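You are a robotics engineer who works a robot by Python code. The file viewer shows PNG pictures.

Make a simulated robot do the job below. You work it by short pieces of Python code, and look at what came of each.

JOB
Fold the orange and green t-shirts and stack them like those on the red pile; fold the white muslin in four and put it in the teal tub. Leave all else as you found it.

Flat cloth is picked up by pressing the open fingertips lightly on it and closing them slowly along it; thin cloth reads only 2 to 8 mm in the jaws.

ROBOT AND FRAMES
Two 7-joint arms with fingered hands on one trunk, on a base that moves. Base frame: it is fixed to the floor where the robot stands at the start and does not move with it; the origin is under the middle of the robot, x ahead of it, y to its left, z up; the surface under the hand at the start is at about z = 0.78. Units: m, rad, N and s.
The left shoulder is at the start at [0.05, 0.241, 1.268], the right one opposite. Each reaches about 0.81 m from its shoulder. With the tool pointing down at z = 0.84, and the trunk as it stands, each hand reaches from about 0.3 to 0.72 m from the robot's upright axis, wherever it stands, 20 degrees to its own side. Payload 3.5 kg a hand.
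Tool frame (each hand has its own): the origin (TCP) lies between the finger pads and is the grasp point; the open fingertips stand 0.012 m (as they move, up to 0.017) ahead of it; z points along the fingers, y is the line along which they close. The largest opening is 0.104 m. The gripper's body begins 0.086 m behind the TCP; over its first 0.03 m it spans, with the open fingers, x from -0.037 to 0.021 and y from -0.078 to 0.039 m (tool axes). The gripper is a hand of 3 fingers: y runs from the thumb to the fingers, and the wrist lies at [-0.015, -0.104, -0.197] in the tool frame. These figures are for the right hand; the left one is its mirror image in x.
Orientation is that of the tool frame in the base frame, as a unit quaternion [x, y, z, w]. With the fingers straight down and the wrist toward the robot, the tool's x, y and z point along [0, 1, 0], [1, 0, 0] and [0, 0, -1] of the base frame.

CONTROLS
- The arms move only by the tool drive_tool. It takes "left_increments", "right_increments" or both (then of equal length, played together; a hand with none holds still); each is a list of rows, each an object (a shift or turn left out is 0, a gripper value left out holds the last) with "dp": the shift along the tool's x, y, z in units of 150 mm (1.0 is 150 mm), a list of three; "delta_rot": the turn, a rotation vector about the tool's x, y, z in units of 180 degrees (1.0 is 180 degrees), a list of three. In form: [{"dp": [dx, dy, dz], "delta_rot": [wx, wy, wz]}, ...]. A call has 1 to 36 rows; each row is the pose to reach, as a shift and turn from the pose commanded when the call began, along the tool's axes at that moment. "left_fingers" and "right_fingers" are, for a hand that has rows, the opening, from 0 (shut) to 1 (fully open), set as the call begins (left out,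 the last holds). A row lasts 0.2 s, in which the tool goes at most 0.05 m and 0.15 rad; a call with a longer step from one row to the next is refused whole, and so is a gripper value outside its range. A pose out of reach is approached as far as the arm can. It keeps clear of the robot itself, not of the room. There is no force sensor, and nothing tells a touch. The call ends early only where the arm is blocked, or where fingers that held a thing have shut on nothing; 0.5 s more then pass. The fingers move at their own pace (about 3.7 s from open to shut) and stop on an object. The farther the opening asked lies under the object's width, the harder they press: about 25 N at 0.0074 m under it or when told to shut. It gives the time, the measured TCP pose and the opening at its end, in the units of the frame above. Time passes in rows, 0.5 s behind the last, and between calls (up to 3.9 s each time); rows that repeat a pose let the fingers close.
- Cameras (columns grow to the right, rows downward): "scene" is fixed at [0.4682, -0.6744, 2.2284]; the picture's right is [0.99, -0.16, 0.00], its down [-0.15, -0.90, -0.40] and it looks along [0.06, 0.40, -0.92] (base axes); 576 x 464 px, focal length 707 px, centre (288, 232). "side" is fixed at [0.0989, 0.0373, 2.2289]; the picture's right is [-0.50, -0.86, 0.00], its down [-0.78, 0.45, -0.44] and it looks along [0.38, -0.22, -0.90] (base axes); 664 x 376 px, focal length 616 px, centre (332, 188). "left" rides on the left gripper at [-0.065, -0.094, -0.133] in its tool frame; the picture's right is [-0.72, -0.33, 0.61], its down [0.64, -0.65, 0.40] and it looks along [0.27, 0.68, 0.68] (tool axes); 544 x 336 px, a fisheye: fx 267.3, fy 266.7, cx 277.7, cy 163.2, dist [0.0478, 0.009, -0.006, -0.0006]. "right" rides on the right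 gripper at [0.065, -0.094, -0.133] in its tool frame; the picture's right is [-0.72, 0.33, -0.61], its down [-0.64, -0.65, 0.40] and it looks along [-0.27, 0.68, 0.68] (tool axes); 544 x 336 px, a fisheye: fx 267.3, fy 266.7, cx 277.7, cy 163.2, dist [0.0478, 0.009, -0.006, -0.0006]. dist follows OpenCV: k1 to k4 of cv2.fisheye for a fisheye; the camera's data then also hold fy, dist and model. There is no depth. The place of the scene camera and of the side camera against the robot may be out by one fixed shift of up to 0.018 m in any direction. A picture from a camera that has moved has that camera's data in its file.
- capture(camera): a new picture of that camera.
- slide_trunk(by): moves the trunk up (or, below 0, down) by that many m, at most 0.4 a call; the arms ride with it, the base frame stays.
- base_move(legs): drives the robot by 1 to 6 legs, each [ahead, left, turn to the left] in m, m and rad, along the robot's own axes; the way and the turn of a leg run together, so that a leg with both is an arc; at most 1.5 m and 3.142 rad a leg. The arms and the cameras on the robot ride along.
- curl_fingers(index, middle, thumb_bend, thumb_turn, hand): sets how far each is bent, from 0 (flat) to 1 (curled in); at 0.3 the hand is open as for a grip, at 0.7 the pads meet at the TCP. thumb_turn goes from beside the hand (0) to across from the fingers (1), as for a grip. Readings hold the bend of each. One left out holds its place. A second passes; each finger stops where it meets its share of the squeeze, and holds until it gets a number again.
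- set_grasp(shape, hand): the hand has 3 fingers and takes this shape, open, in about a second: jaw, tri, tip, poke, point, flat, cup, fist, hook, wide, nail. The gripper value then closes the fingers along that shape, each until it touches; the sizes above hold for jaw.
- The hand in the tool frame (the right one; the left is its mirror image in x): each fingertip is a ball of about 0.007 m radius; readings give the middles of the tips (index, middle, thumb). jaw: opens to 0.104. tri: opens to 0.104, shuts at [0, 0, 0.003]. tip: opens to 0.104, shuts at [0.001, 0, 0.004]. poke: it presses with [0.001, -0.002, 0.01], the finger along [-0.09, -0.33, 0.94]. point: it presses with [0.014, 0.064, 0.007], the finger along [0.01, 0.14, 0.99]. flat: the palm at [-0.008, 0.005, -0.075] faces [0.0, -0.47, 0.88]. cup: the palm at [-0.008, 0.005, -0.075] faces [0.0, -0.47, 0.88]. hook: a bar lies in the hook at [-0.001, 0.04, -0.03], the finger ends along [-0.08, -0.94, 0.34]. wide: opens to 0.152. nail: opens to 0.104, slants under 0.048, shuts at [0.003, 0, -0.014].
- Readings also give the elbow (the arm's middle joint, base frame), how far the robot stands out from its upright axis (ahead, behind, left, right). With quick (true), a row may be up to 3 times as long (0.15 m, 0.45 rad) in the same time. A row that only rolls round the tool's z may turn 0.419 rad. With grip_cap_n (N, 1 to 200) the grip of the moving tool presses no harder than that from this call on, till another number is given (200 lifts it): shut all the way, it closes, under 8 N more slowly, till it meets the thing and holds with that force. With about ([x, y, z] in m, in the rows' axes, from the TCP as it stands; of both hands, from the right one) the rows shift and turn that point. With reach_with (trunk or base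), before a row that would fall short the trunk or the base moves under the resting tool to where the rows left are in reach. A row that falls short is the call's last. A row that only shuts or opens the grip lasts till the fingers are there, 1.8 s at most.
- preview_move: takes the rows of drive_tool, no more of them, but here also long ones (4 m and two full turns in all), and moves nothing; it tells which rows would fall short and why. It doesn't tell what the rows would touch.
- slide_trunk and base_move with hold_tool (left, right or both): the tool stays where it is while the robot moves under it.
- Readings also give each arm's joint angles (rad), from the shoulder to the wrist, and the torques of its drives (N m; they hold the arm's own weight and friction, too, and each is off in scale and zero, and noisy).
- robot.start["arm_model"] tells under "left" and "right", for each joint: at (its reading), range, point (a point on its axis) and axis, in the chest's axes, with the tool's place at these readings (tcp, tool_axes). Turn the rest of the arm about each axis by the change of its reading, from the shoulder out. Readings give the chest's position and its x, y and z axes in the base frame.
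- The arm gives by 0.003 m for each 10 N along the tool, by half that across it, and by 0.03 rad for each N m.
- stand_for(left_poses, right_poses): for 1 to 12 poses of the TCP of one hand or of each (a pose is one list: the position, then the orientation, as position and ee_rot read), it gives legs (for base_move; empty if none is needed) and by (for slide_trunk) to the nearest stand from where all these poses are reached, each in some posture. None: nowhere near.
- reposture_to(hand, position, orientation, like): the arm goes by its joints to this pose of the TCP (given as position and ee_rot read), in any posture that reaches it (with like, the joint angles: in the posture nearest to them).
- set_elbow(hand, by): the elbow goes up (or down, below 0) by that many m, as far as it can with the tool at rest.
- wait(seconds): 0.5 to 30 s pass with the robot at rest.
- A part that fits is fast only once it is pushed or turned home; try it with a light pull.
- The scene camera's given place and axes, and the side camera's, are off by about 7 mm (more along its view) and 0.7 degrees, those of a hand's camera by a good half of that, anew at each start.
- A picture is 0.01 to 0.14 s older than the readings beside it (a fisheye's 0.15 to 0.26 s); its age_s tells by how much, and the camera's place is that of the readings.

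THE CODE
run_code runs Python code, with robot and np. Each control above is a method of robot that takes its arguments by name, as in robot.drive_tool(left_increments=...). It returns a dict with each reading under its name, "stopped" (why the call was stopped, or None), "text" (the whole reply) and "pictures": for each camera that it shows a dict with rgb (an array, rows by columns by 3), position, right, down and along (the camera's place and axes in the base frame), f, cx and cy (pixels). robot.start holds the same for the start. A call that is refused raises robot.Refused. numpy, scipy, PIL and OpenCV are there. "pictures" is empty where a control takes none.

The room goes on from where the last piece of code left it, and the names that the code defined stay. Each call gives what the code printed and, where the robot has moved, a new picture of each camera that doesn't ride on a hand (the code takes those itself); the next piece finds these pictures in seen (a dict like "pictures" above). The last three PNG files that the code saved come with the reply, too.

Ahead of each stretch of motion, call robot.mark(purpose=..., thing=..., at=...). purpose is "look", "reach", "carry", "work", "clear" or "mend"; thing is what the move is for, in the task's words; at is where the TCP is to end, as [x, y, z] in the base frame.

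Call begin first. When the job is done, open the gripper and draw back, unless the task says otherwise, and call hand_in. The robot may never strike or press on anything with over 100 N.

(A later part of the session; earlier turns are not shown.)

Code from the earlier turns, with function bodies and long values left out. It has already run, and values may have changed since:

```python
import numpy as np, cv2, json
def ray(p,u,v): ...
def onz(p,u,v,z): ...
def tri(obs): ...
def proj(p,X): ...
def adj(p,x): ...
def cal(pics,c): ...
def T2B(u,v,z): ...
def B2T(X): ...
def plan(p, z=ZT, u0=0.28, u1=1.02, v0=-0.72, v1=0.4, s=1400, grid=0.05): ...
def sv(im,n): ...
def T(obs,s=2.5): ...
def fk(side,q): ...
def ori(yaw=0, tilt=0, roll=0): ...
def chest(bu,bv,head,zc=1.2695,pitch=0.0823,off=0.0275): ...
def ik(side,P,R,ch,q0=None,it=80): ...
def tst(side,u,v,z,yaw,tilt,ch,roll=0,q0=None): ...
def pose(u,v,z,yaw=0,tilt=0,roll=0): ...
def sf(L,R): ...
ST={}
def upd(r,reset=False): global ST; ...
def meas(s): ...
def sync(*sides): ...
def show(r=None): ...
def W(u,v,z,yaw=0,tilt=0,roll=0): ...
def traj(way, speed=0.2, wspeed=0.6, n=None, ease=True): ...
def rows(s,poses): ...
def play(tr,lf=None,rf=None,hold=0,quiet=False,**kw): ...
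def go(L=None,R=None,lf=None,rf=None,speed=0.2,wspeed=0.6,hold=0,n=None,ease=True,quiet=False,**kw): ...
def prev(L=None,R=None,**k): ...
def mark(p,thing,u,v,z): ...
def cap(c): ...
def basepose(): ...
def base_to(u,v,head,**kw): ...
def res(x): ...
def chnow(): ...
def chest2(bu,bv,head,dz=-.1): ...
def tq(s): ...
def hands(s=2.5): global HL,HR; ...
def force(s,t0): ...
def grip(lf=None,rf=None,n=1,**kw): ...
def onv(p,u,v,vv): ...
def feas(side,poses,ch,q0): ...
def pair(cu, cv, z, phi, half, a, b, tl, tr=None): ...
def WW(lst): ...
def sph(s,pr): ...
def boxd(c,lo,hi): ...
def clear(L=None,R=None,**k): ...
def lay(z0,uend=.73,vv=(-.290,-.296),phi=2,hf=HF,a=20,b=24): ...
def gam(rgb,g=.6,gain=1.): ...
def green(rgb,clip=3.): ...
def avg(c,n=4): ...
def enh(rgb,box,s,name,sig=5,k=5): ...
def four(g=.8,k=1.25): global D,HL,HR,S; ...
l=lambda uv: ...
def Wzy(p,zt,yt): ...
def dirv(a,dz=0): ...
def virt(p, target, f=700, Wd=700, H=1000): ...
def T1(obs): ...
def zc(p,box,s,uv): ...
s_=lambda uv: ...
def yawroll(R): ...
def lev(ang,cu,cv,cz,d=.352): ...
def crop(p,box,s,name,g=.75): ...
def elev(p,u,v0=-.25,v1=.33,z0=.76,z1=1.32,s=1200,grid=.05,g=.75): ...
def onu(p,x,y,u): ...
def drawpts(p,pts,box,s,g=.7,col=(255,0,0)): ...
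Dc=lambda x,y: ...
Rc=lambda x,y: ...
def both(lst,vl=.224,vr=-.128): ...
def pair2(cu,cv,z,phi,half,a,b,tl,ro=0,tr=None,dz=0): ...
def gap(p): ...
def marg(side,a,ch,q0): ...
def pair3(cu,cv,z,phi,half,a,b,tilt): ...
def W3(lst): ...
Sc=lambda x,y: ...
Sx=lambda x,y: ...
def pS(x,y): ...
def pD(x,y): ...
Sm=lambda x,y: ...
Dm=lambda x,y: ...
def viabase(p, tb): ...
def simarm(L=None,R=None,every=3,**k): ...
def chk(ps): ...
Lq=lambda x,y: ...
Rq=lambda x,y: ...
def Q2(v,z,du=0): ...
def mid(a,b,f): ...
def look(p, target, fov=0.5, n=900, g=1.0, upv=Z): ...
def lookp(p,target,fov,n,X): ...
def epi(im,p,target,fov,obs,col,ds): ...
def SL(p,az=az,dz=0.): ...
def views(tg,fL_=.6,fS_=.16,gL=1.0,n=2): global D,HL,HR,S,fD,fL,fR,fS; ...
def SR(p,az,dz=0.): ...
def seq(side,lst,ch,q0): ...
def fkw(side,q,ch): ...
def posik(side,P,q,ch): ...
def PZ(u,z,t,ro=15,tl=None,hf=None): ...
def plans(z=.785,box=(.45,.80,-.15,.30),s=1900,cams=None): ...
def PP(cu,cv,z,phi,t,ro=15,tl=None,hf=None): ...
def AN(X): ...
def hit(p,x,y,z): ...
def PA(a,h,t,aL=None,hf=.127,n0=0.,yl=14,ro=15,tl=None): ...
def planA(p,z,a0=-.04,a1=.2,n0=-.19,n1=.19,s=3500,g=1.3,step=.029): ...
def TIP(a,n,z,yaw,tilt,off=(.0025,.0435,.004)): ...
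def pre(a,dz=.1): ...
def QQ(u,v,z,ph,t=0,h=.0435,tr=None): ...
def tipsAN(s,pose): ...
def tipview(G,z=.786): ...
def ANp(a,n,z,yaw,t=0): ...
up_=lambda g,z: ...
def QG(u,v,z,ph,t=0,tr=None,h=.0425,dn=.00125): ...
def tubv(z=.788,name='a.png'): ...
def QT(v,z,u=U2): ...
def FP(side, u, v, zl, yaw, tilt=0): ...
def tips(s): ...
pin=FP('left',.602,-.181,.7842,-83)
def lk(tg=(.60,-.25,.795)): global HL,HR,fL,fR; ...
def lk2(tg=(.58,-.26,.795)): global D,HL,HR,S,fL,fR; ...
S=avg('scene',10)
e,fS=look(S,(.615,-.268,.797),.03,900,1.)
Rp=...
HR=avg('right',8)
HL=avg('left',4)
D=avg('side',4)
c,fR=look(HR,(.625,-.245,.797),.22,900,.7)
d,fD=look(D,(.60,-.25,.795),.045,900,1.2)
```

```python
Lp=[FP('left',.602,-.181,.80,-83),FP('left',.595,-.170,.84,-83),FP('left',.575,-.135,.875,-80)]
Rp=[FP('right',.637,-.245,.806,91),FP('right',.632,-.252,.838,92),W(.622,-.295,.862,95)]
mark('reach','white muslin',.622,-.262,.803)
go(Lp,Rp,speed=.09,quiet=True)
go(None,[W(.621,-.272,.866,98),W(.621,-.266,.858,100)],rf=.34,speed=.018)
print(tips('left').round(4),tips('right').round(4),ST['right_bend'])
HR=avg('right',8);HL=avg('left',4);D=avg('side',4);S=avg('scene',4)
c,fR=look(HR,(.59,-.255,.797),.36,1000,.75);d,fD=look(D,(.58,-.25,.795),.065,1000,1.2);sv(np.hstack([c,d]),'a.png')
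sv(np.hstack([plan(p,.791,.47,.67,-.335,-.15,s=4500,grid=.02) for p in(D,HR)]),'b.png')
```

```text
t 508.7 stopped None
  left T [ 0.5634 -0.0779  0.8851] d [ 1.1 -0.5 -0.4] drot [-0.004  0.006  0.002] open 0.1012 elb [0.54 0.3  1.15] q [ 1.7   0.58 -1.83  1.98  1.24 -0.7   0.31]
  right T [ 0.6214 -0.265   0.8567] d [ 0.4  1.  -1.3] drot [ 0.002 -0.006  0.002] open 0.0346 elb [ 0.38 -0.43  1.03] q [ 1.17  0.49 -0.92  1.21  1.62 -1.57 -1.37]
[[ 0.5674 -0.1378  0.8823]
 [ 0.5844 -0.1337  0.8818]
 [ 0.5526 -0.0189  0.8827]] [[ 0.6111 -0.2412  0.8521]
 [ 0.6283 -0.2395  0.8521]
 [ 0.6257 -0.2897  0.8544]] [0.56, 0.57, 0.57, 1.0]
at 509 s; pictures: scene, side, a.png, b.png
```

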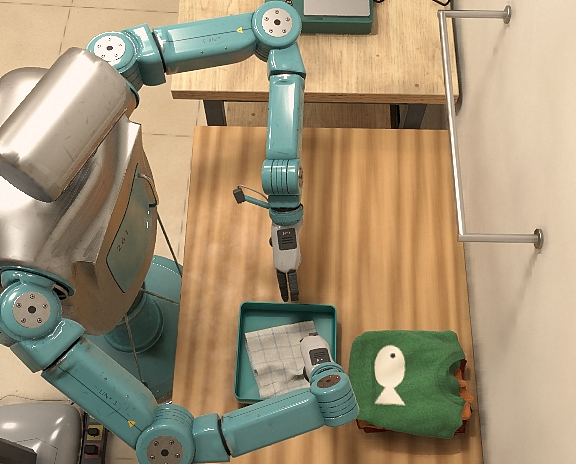

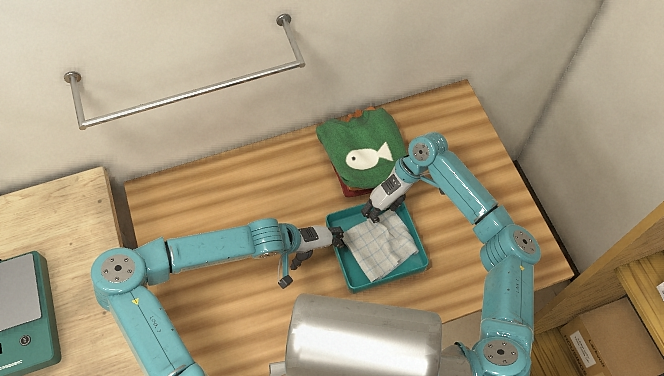

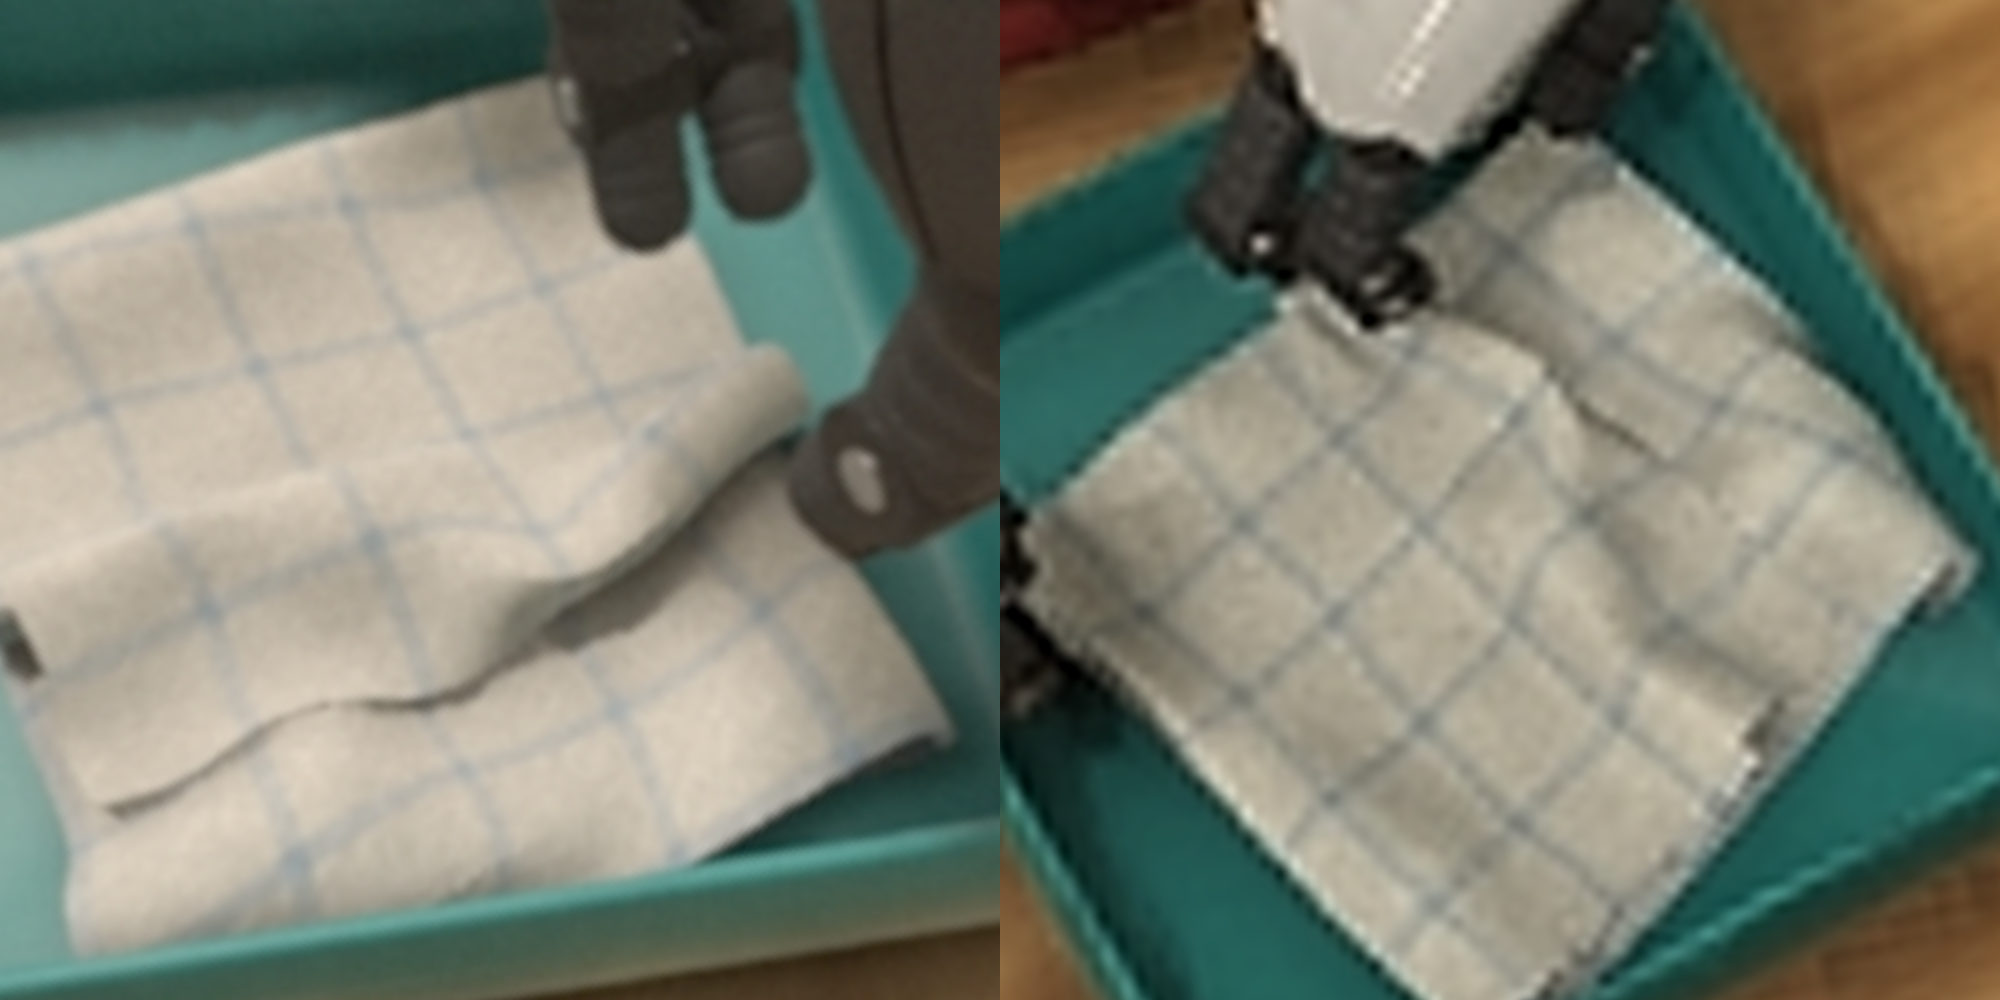

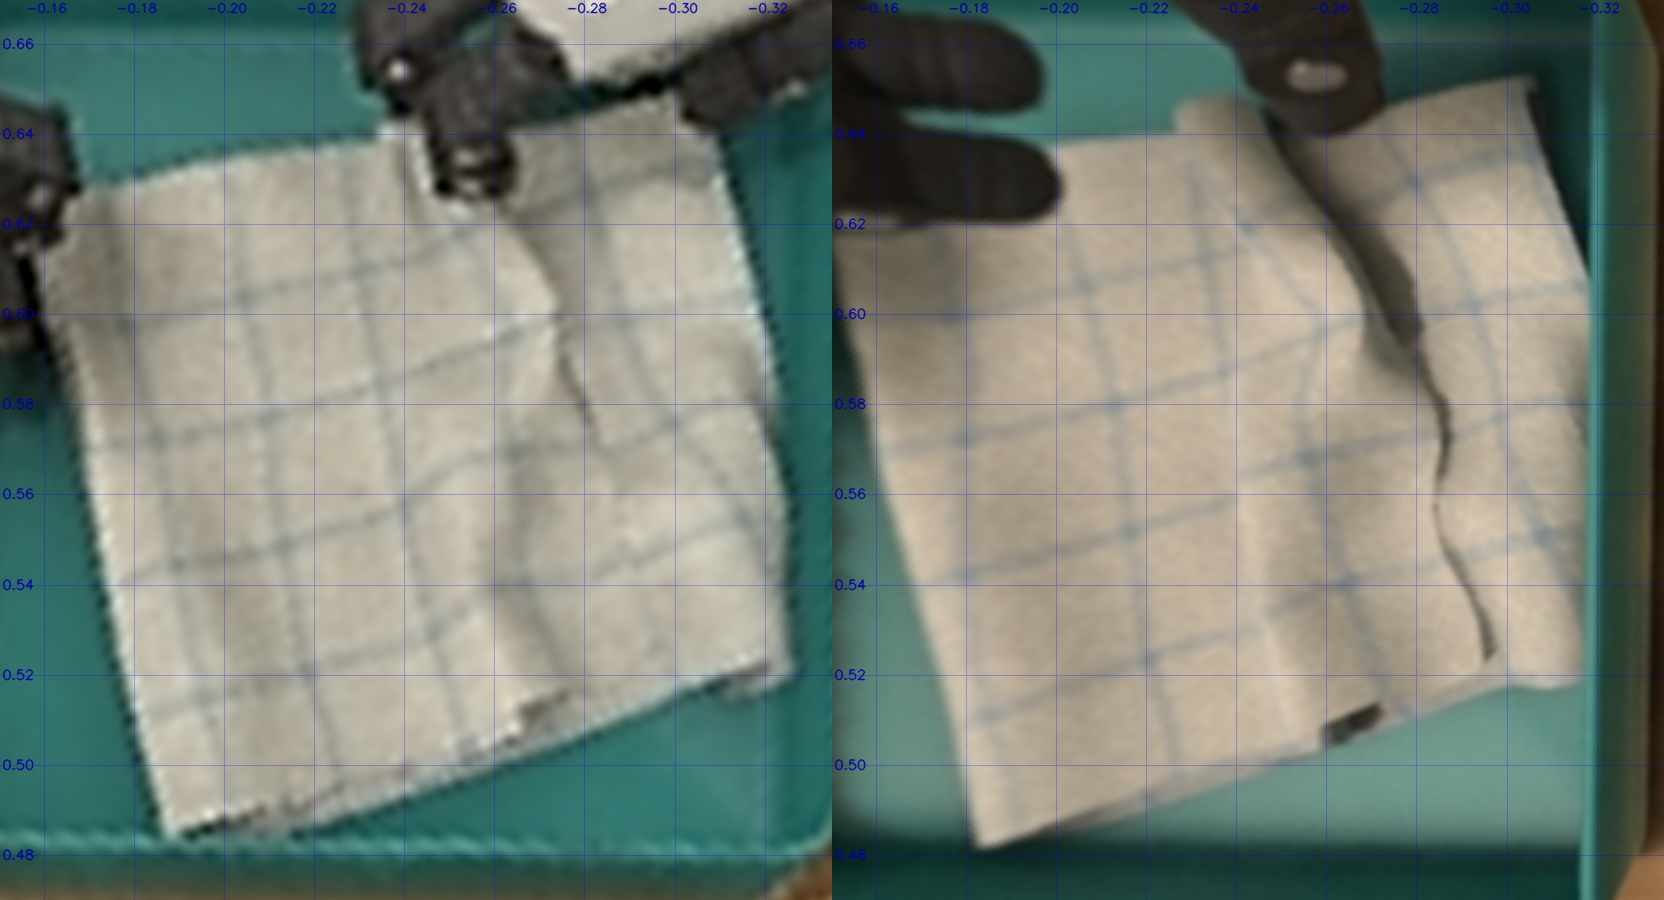

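```python
Rp=[W(.621,-.256,.828,111),W(.621,-.254,.8042,114)]
clear(None,Rp,speed=.06);simarm(None,Rp,speed=.06,every=9)
mark('reach','white muslin',.621,-.254,.804)
go(None,Rp,speed=.06,quiet=True)
grip(rf=0,grip_cap_n=8)
print(tips('right').round(4))
mark('work','white muslin',.628,-.292,.822)
go(None,[W(.620,-.250,.826,113),W(.620,-.250,.848,110)],speed=.05)
HR=avg('right',8);HL=avg('left',4);D=avg('side',4);S=avg('scene',4)
c,fR=look(HR,(.585,-.25,.805),.42,900,.75);d,fL=look(HL,(.58,-.24,.805),.36,900,1.);sv(np.hstack([d,c]),'a.png')
sv(np.hstack([plan(p,.791,.47,.67,-.335,-.15,s=4500,grid=.02) for p in(D,HR)]),'b.png')
```

```text
6 {'r stack': (0.029, 5), 'r tubR': (0.027, 5), 'r tubF': (0.018, 5)}
right 0.0 [ 1.26  0.39 -1.2   0.94  1.77 -1.54 -1.73] elb [ 0.41 -0.4   1.05] wr [ 0.68 -0.34  1.  ]
t 512.3 stopped None
  left T [ 0.5632 -0.0778  0.8851] d [ 0.9 -0.4 -0.4] drot [-0.004  0.006  0.002] open 0.1012 elb [0.54 0.3  1.15] q [ 1.7   0.58 -1.83  1.98  1.24 -0.7   0.31]
  right T [ 0.6208 -0.2529  0.8039] d [-0.2  1.1 -0.3] drot [ 0.002 -0.004 -0.002] open 0.0 elb [ 0.4  -0.39  1.03] q [ 1.18  0.35 -0.99  0.94  1.58 -1.63 -1.71]
[[ 0.6141 -0.2557  0.8015]
 [ 0.6301 -0.2466  0.7974]
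 [ 0.6246 -0.2573  0.8001]]
t 513.9 stopped None
  left T [ 0.5633 -0.0779  0.8851] d [ 1.  -0.5 -0.4] drot [-0.004  0.006  0.002] open 0.1012 elb [0.54 0.3  1.15] q [ 1.7   0.58 -1.83  1.98  1.24 -0.7   0.31]
  right T [ 0.6204 -0.2488  0.8471] d [ 0.4  1.2 -0.9] drot [ 0.006 -0.001 -0.006] open 0.0 elb [ 0.4  -0.41  1.04] q [ 1.21  0.41 -0.98  1.1   1.62 -1.64 -1.53]
at 517 s; pictures: scene, side, a.png, b.png
```

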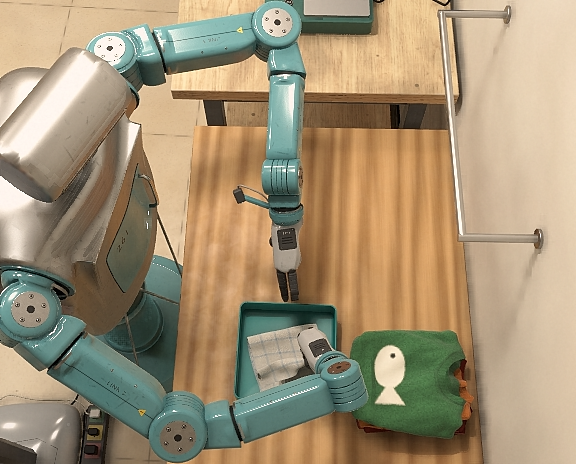

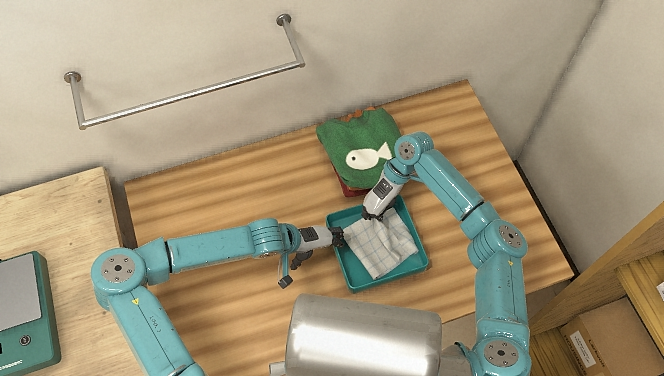

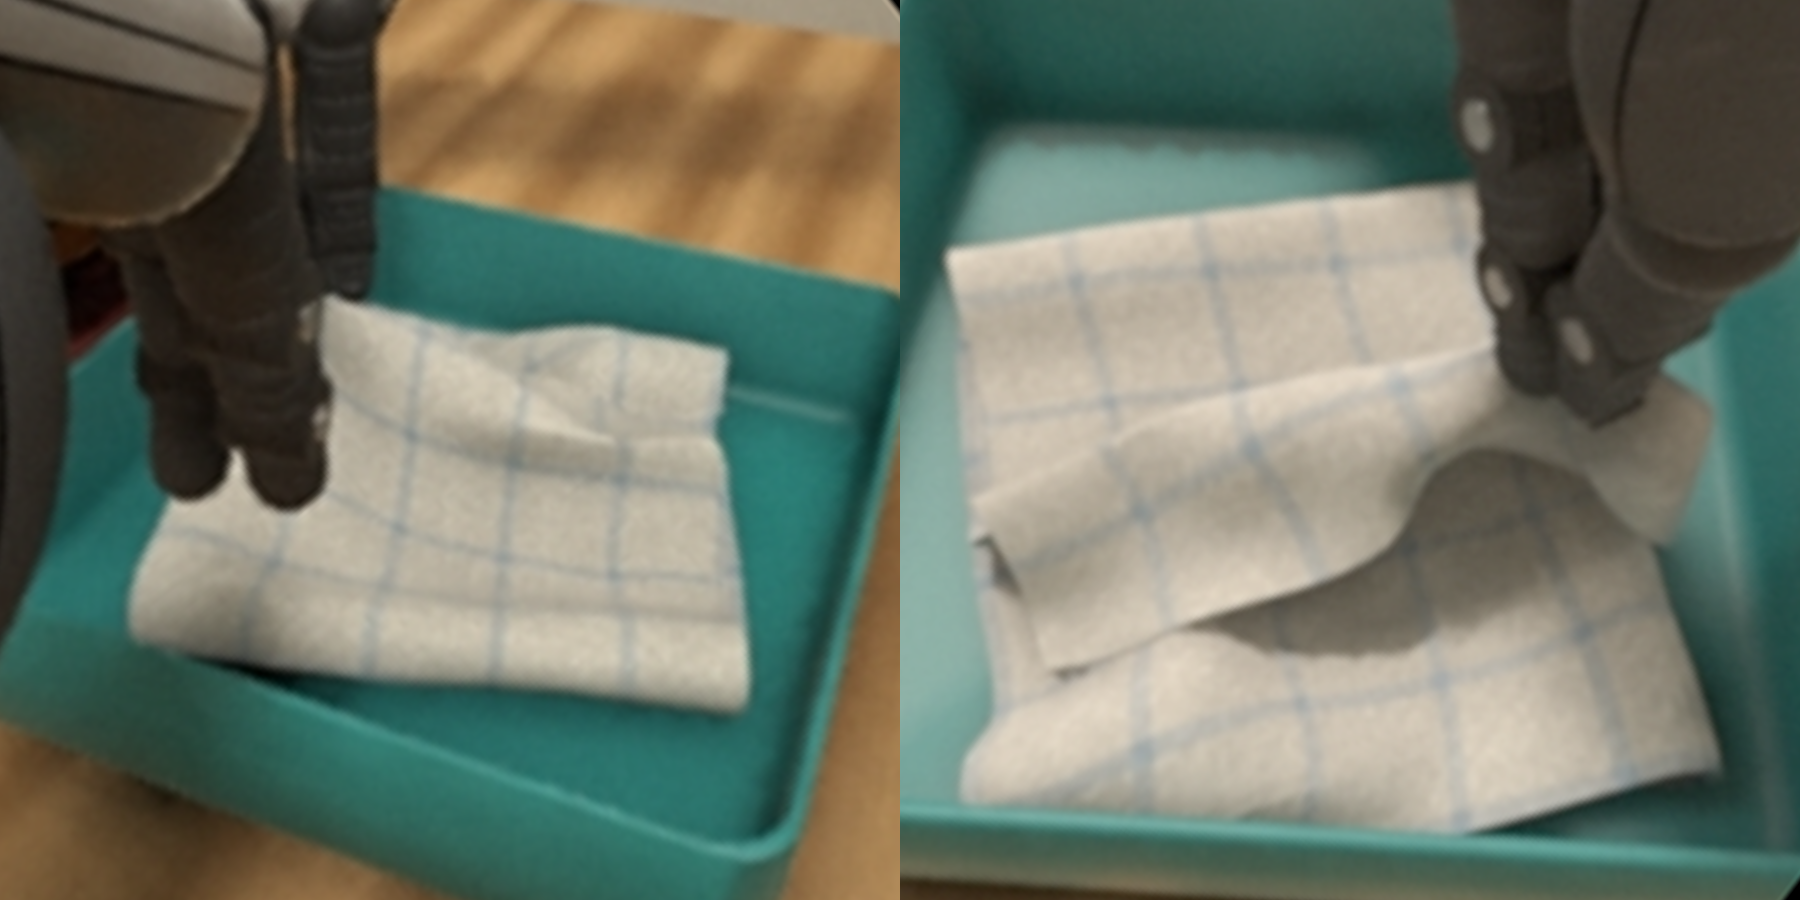

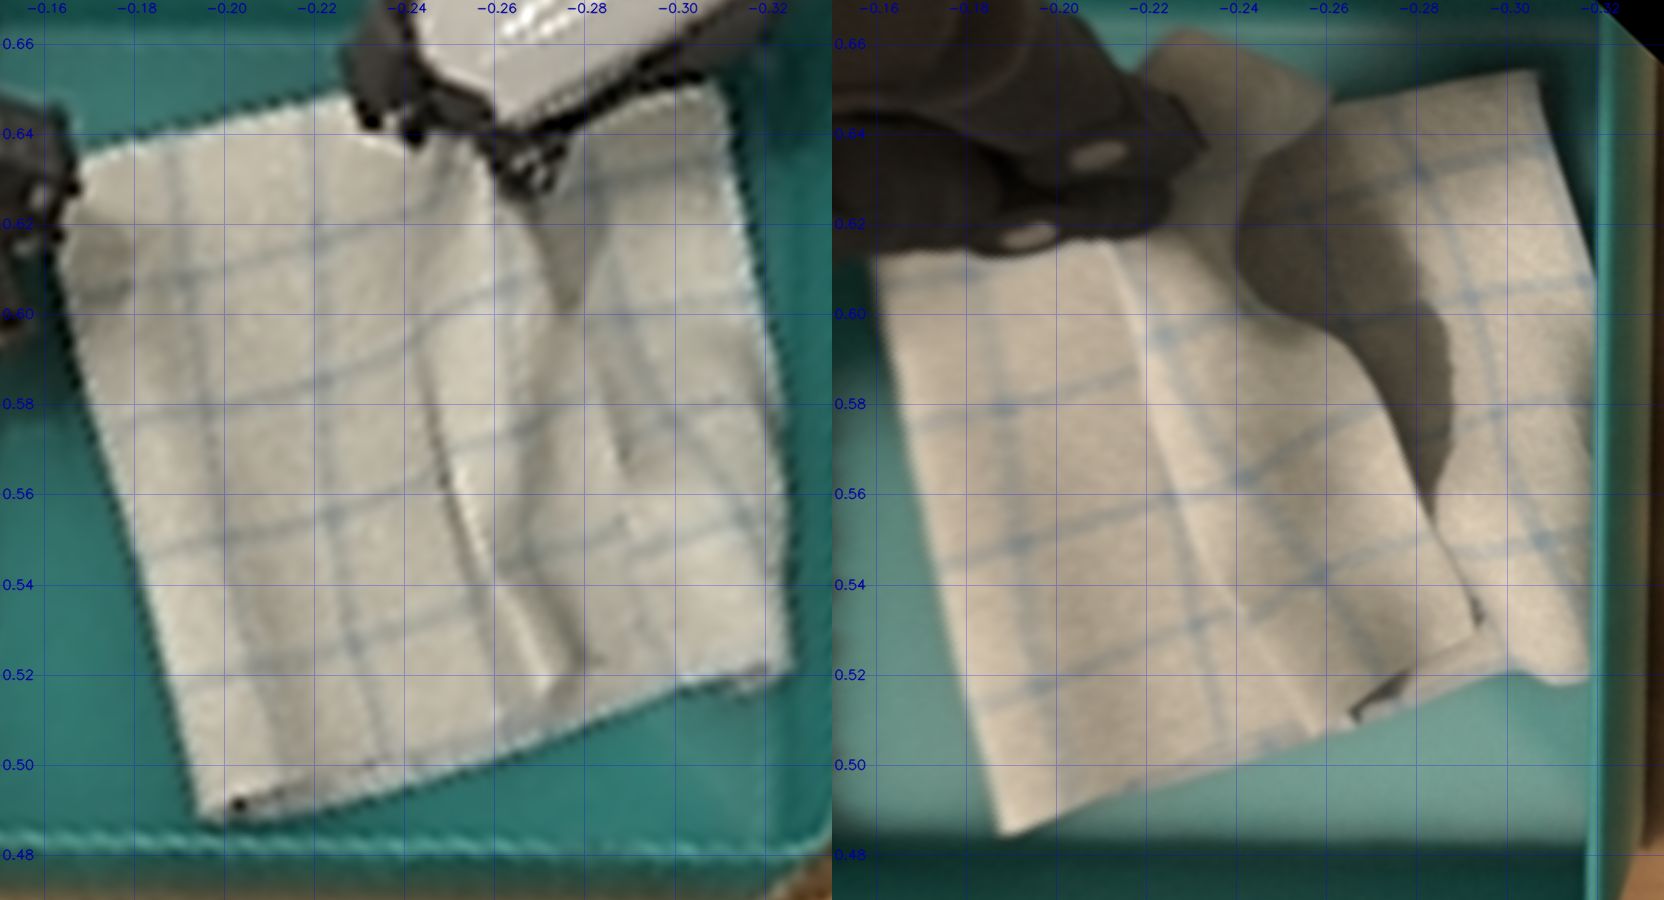

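```python
Rp=[W(.622,-.268,.852,107,-8),W(.626,-.288,.838,104,-17)]
clear(None,Rp,speed=.04);simarm(None,Rp,speed=.04,every=9)
mark('work','white muslin',.628,-.283,.81)
go(None,Rp,speed=.04)
def lk3():
    global HR,HL,S,D,fR,fL
    HR=avg('right',6);HL=avg('left',4);D=avg('side',4);S=avg('scene',2)
    c,fR=look(HR,(.585,-.26,.805),.45,900,.75);d,fL=look(HL,(.57,-.25,.805),.36,900,1.);sv(np.hstack([d,c]),'a.png')
    sv(np.hstack([plan(p,.791,.47,.67,-.335,-.15,s=4500,grid=.02) for p in(D,HR)]),'b.png')
lk3()
```

```text
7 {'r stack': (0.043, 0), 'r tubR': (0.025, 6), 'r tubF': (0.031, 6)}
right 0.0 [ 1.38  0.53 -1.35  1.27  1.61 -1.43 -1.32] elb [ 0.4  -0.44  1.08] wr [ 0.65 -0.33  1.06]
t 518.7 stopped None
  left T [ 0.5634 -0.0779  0.8851] d [ 1.1 -0.5 -0.4] drot [-0.004  0.006  0.002] open 0.1012 elb [0.54 0.3  1.15] q [ 1.7   0.58 -1.83  1.98  1.24 -0.7   0.31]
  right T [ 0.6258 -0.2866  0.837 ] d [-0.2  1.4 -1. ] drot [ 0.001 -0.007 -0.   ] open 0.0 elb [ 0.39 -0.43  1.04] q [ 1.22  0.48 -1.06  1.28  1.41 -1.58 -1.33]
at 521 s; pictures: scene, side, a.png, b.png
```

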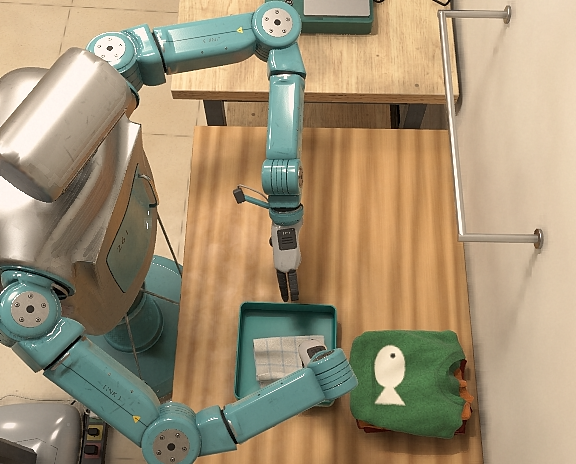

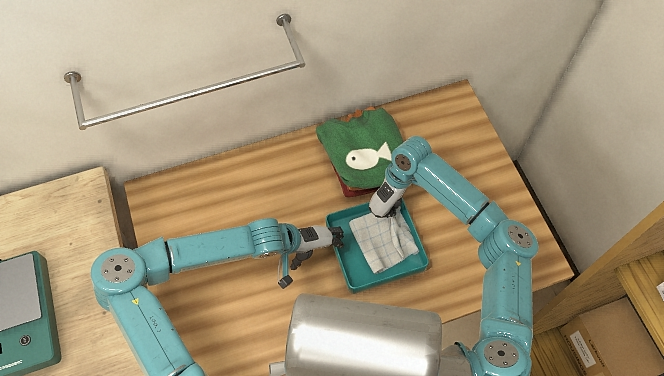

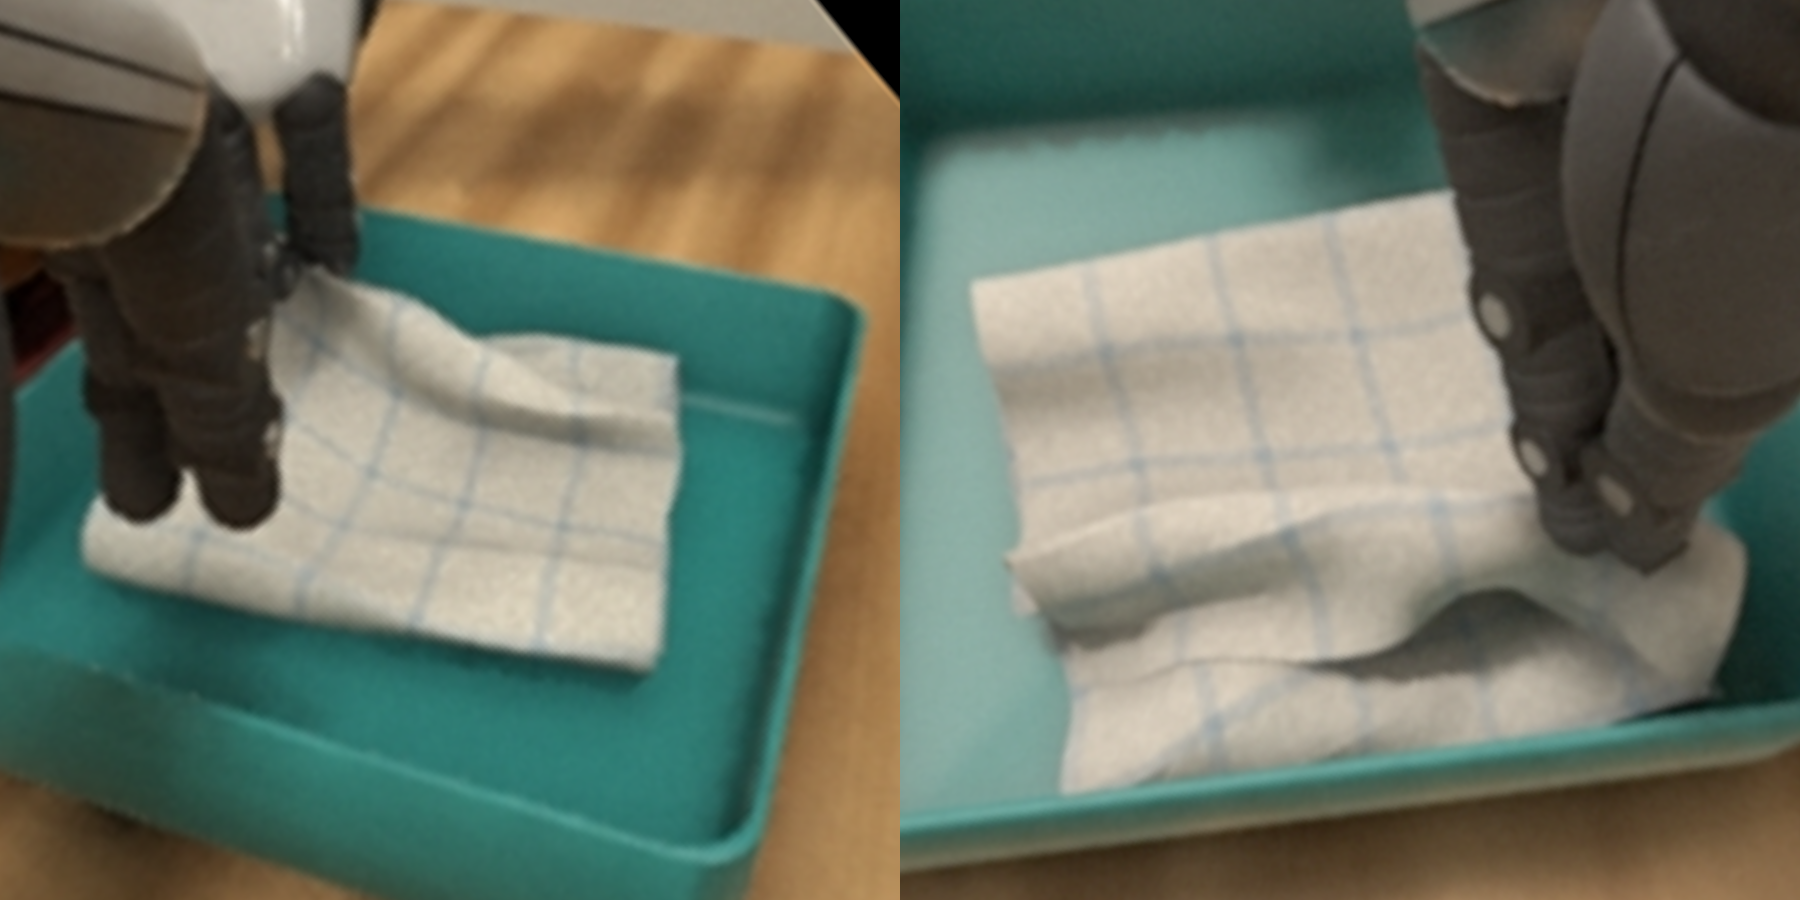

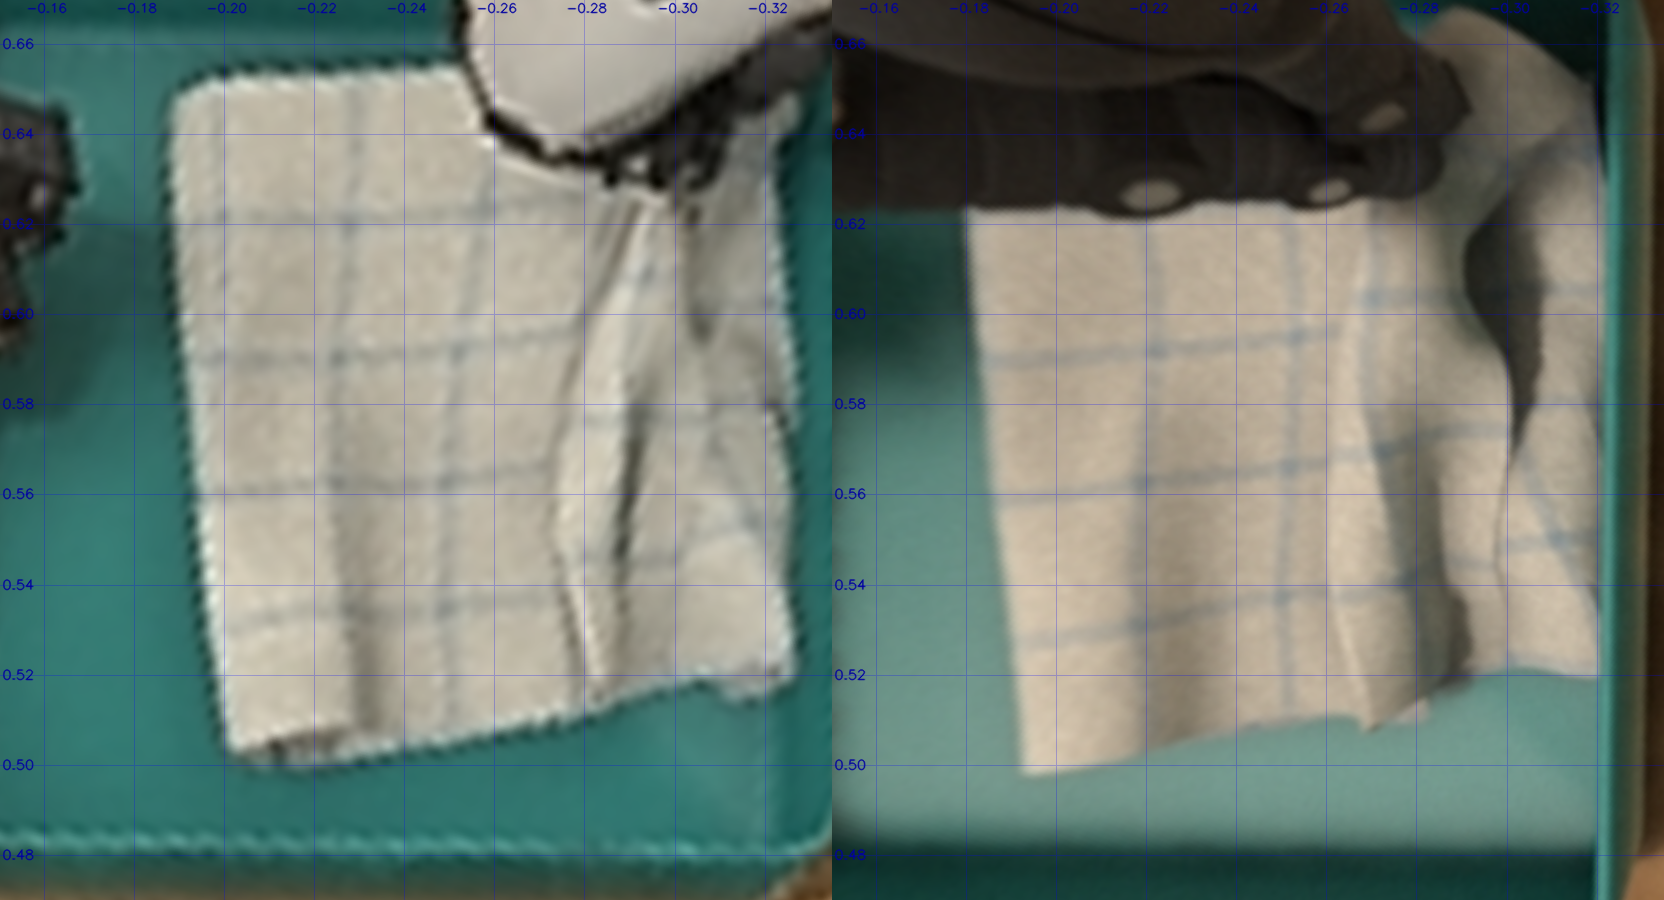

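```python
Rp=[W(.626,-.285,.822,102,-17),W(.625,-.277,.8062,100,-12)]
clear(None,Rp,speed=.04)
mark('work','white muslin',.625,-.277,.806)
go(None,Rp,speed=.04,quiet=True)
mark('clear','white muslin',.605,-.275,.875)
go(None,[W(.625,-.276,.8066,100,-10)],rf=.27,n=5,ease=False,quiet=True)
go(None,[W(.624,-.274,.835,98,-8),W(.605,-.285,.875,82,0)],speed=.08)
lk3()
```

```text
6 {'r stack': (0.034, 5), 'r tubR': (0.008, 4), 'r tubF': (0.022, 4)}
t 525.6 stopped None
  left T [ 0.5632 -0.0778  0.885 ] d [ 0.9 -0.4 -0.5] drot [-0.004  0.006  0.002] open 0.1012 elb [0.54 0.3  1.15] q [ 1.7   0.58 -1.84  1.98  1.24 -0.7   0.31]
  right T [ 0.6046 -0.2834  0.8743] d [-0.4  1.6 -0.7] drot [ 0.003 -0.005 -0.005] open 0.027 elb [ 0.34 -0.47  1.03] q [ 1.08  0.67 -0.87  1.49  1.6  -1.42 -1.02]
at 526 s; pictures: scene, side, a.png, b.png
```

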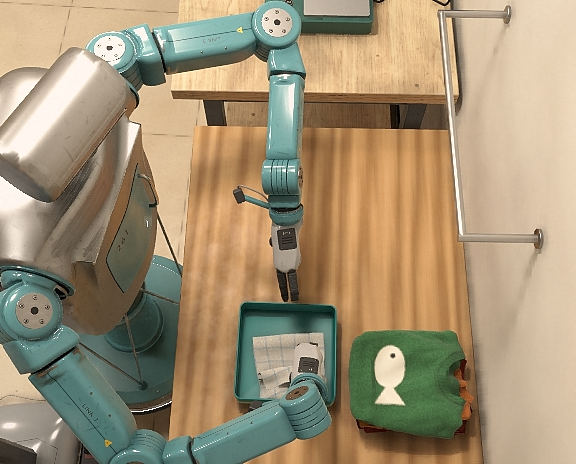

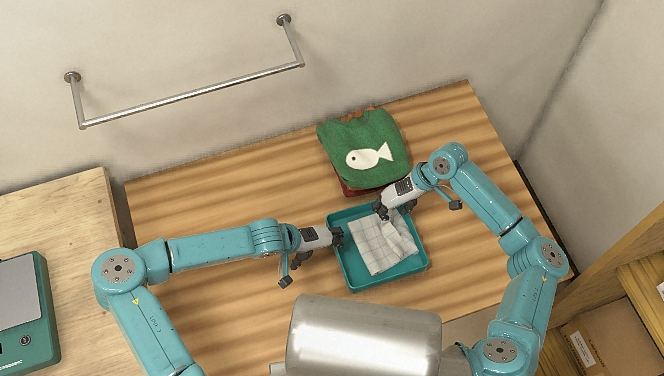

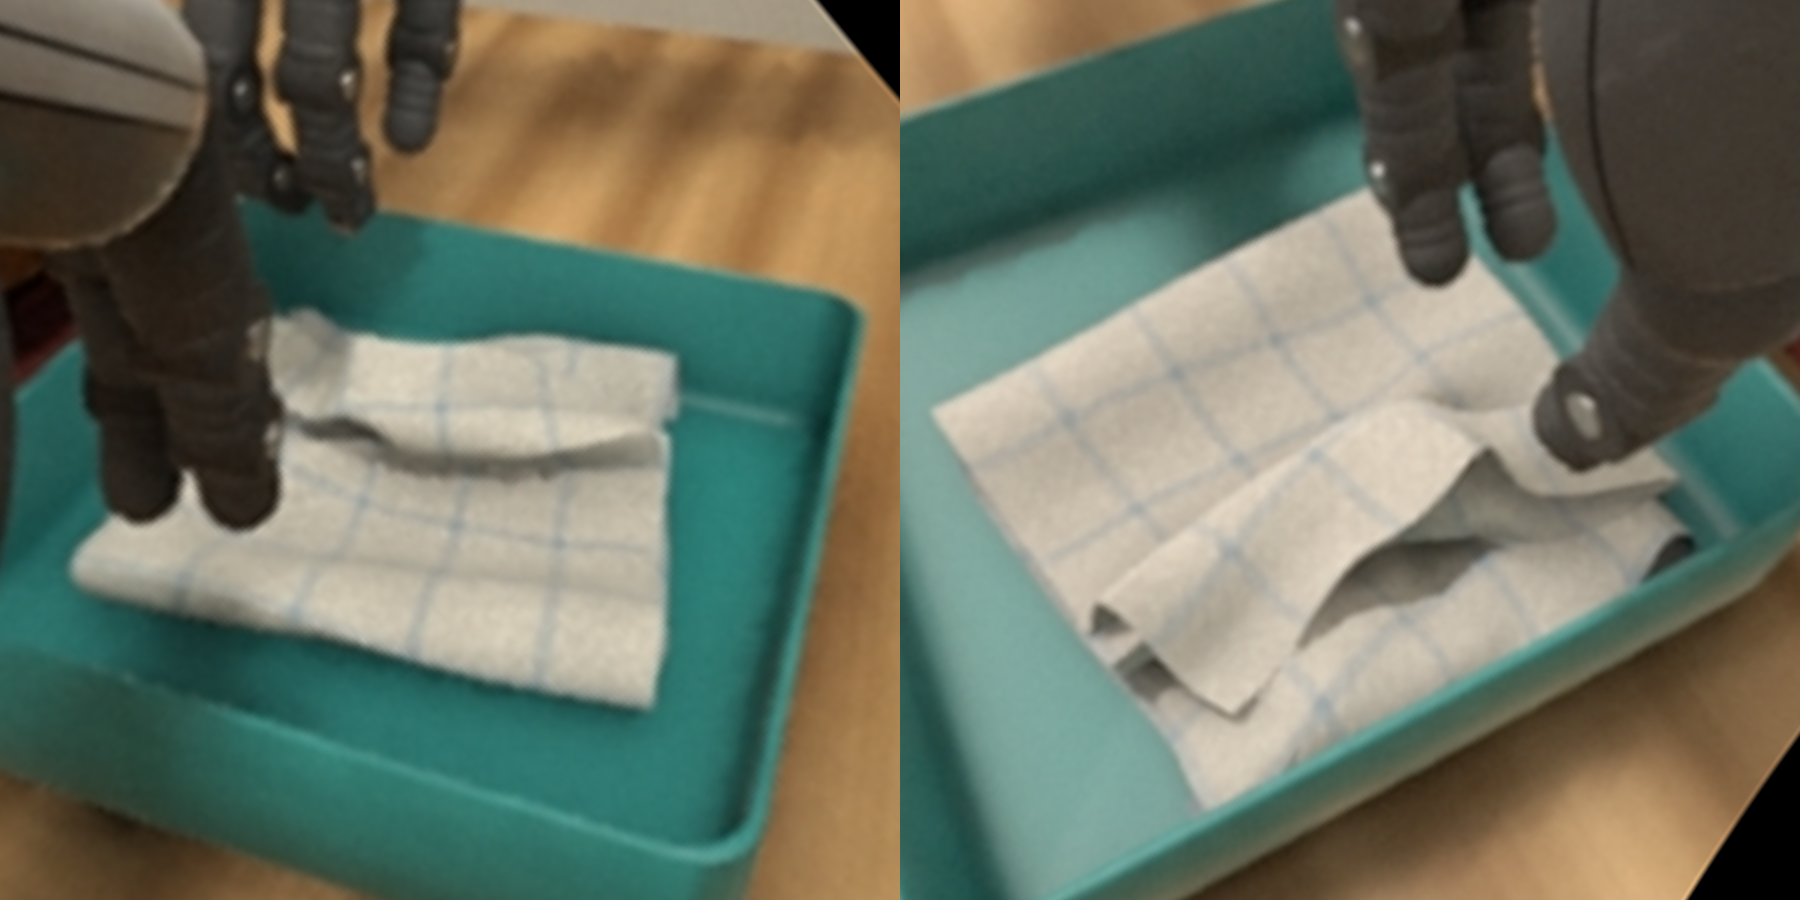

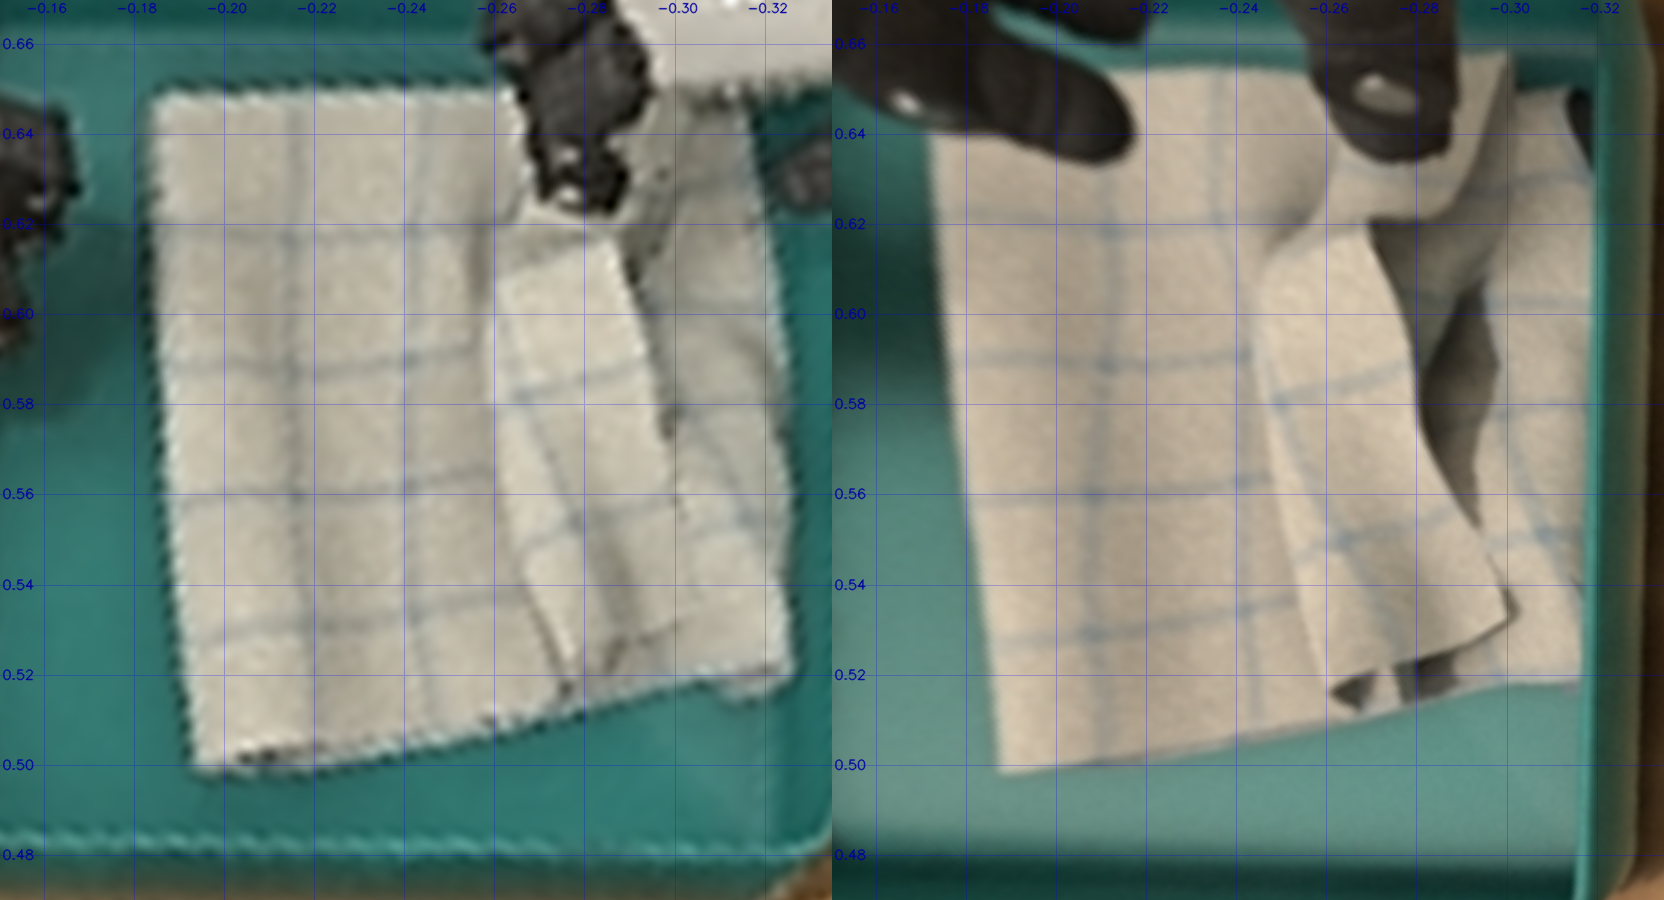

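```python
HR=avg('right',14);S=avg('scene',8)
c,fR=look(HR,(.58,-.282,.80),.36,1500,.8);sv(c,'a.png')
d,fS=look(S,(.57,-.25,.80),.065,900,1.1);sv(d,'b.png')
print(B2T(HR['position']))
```

```text
[ 0.523  -0.3714  1.0113]
at 526 s; pictures: a.png, b.png
```

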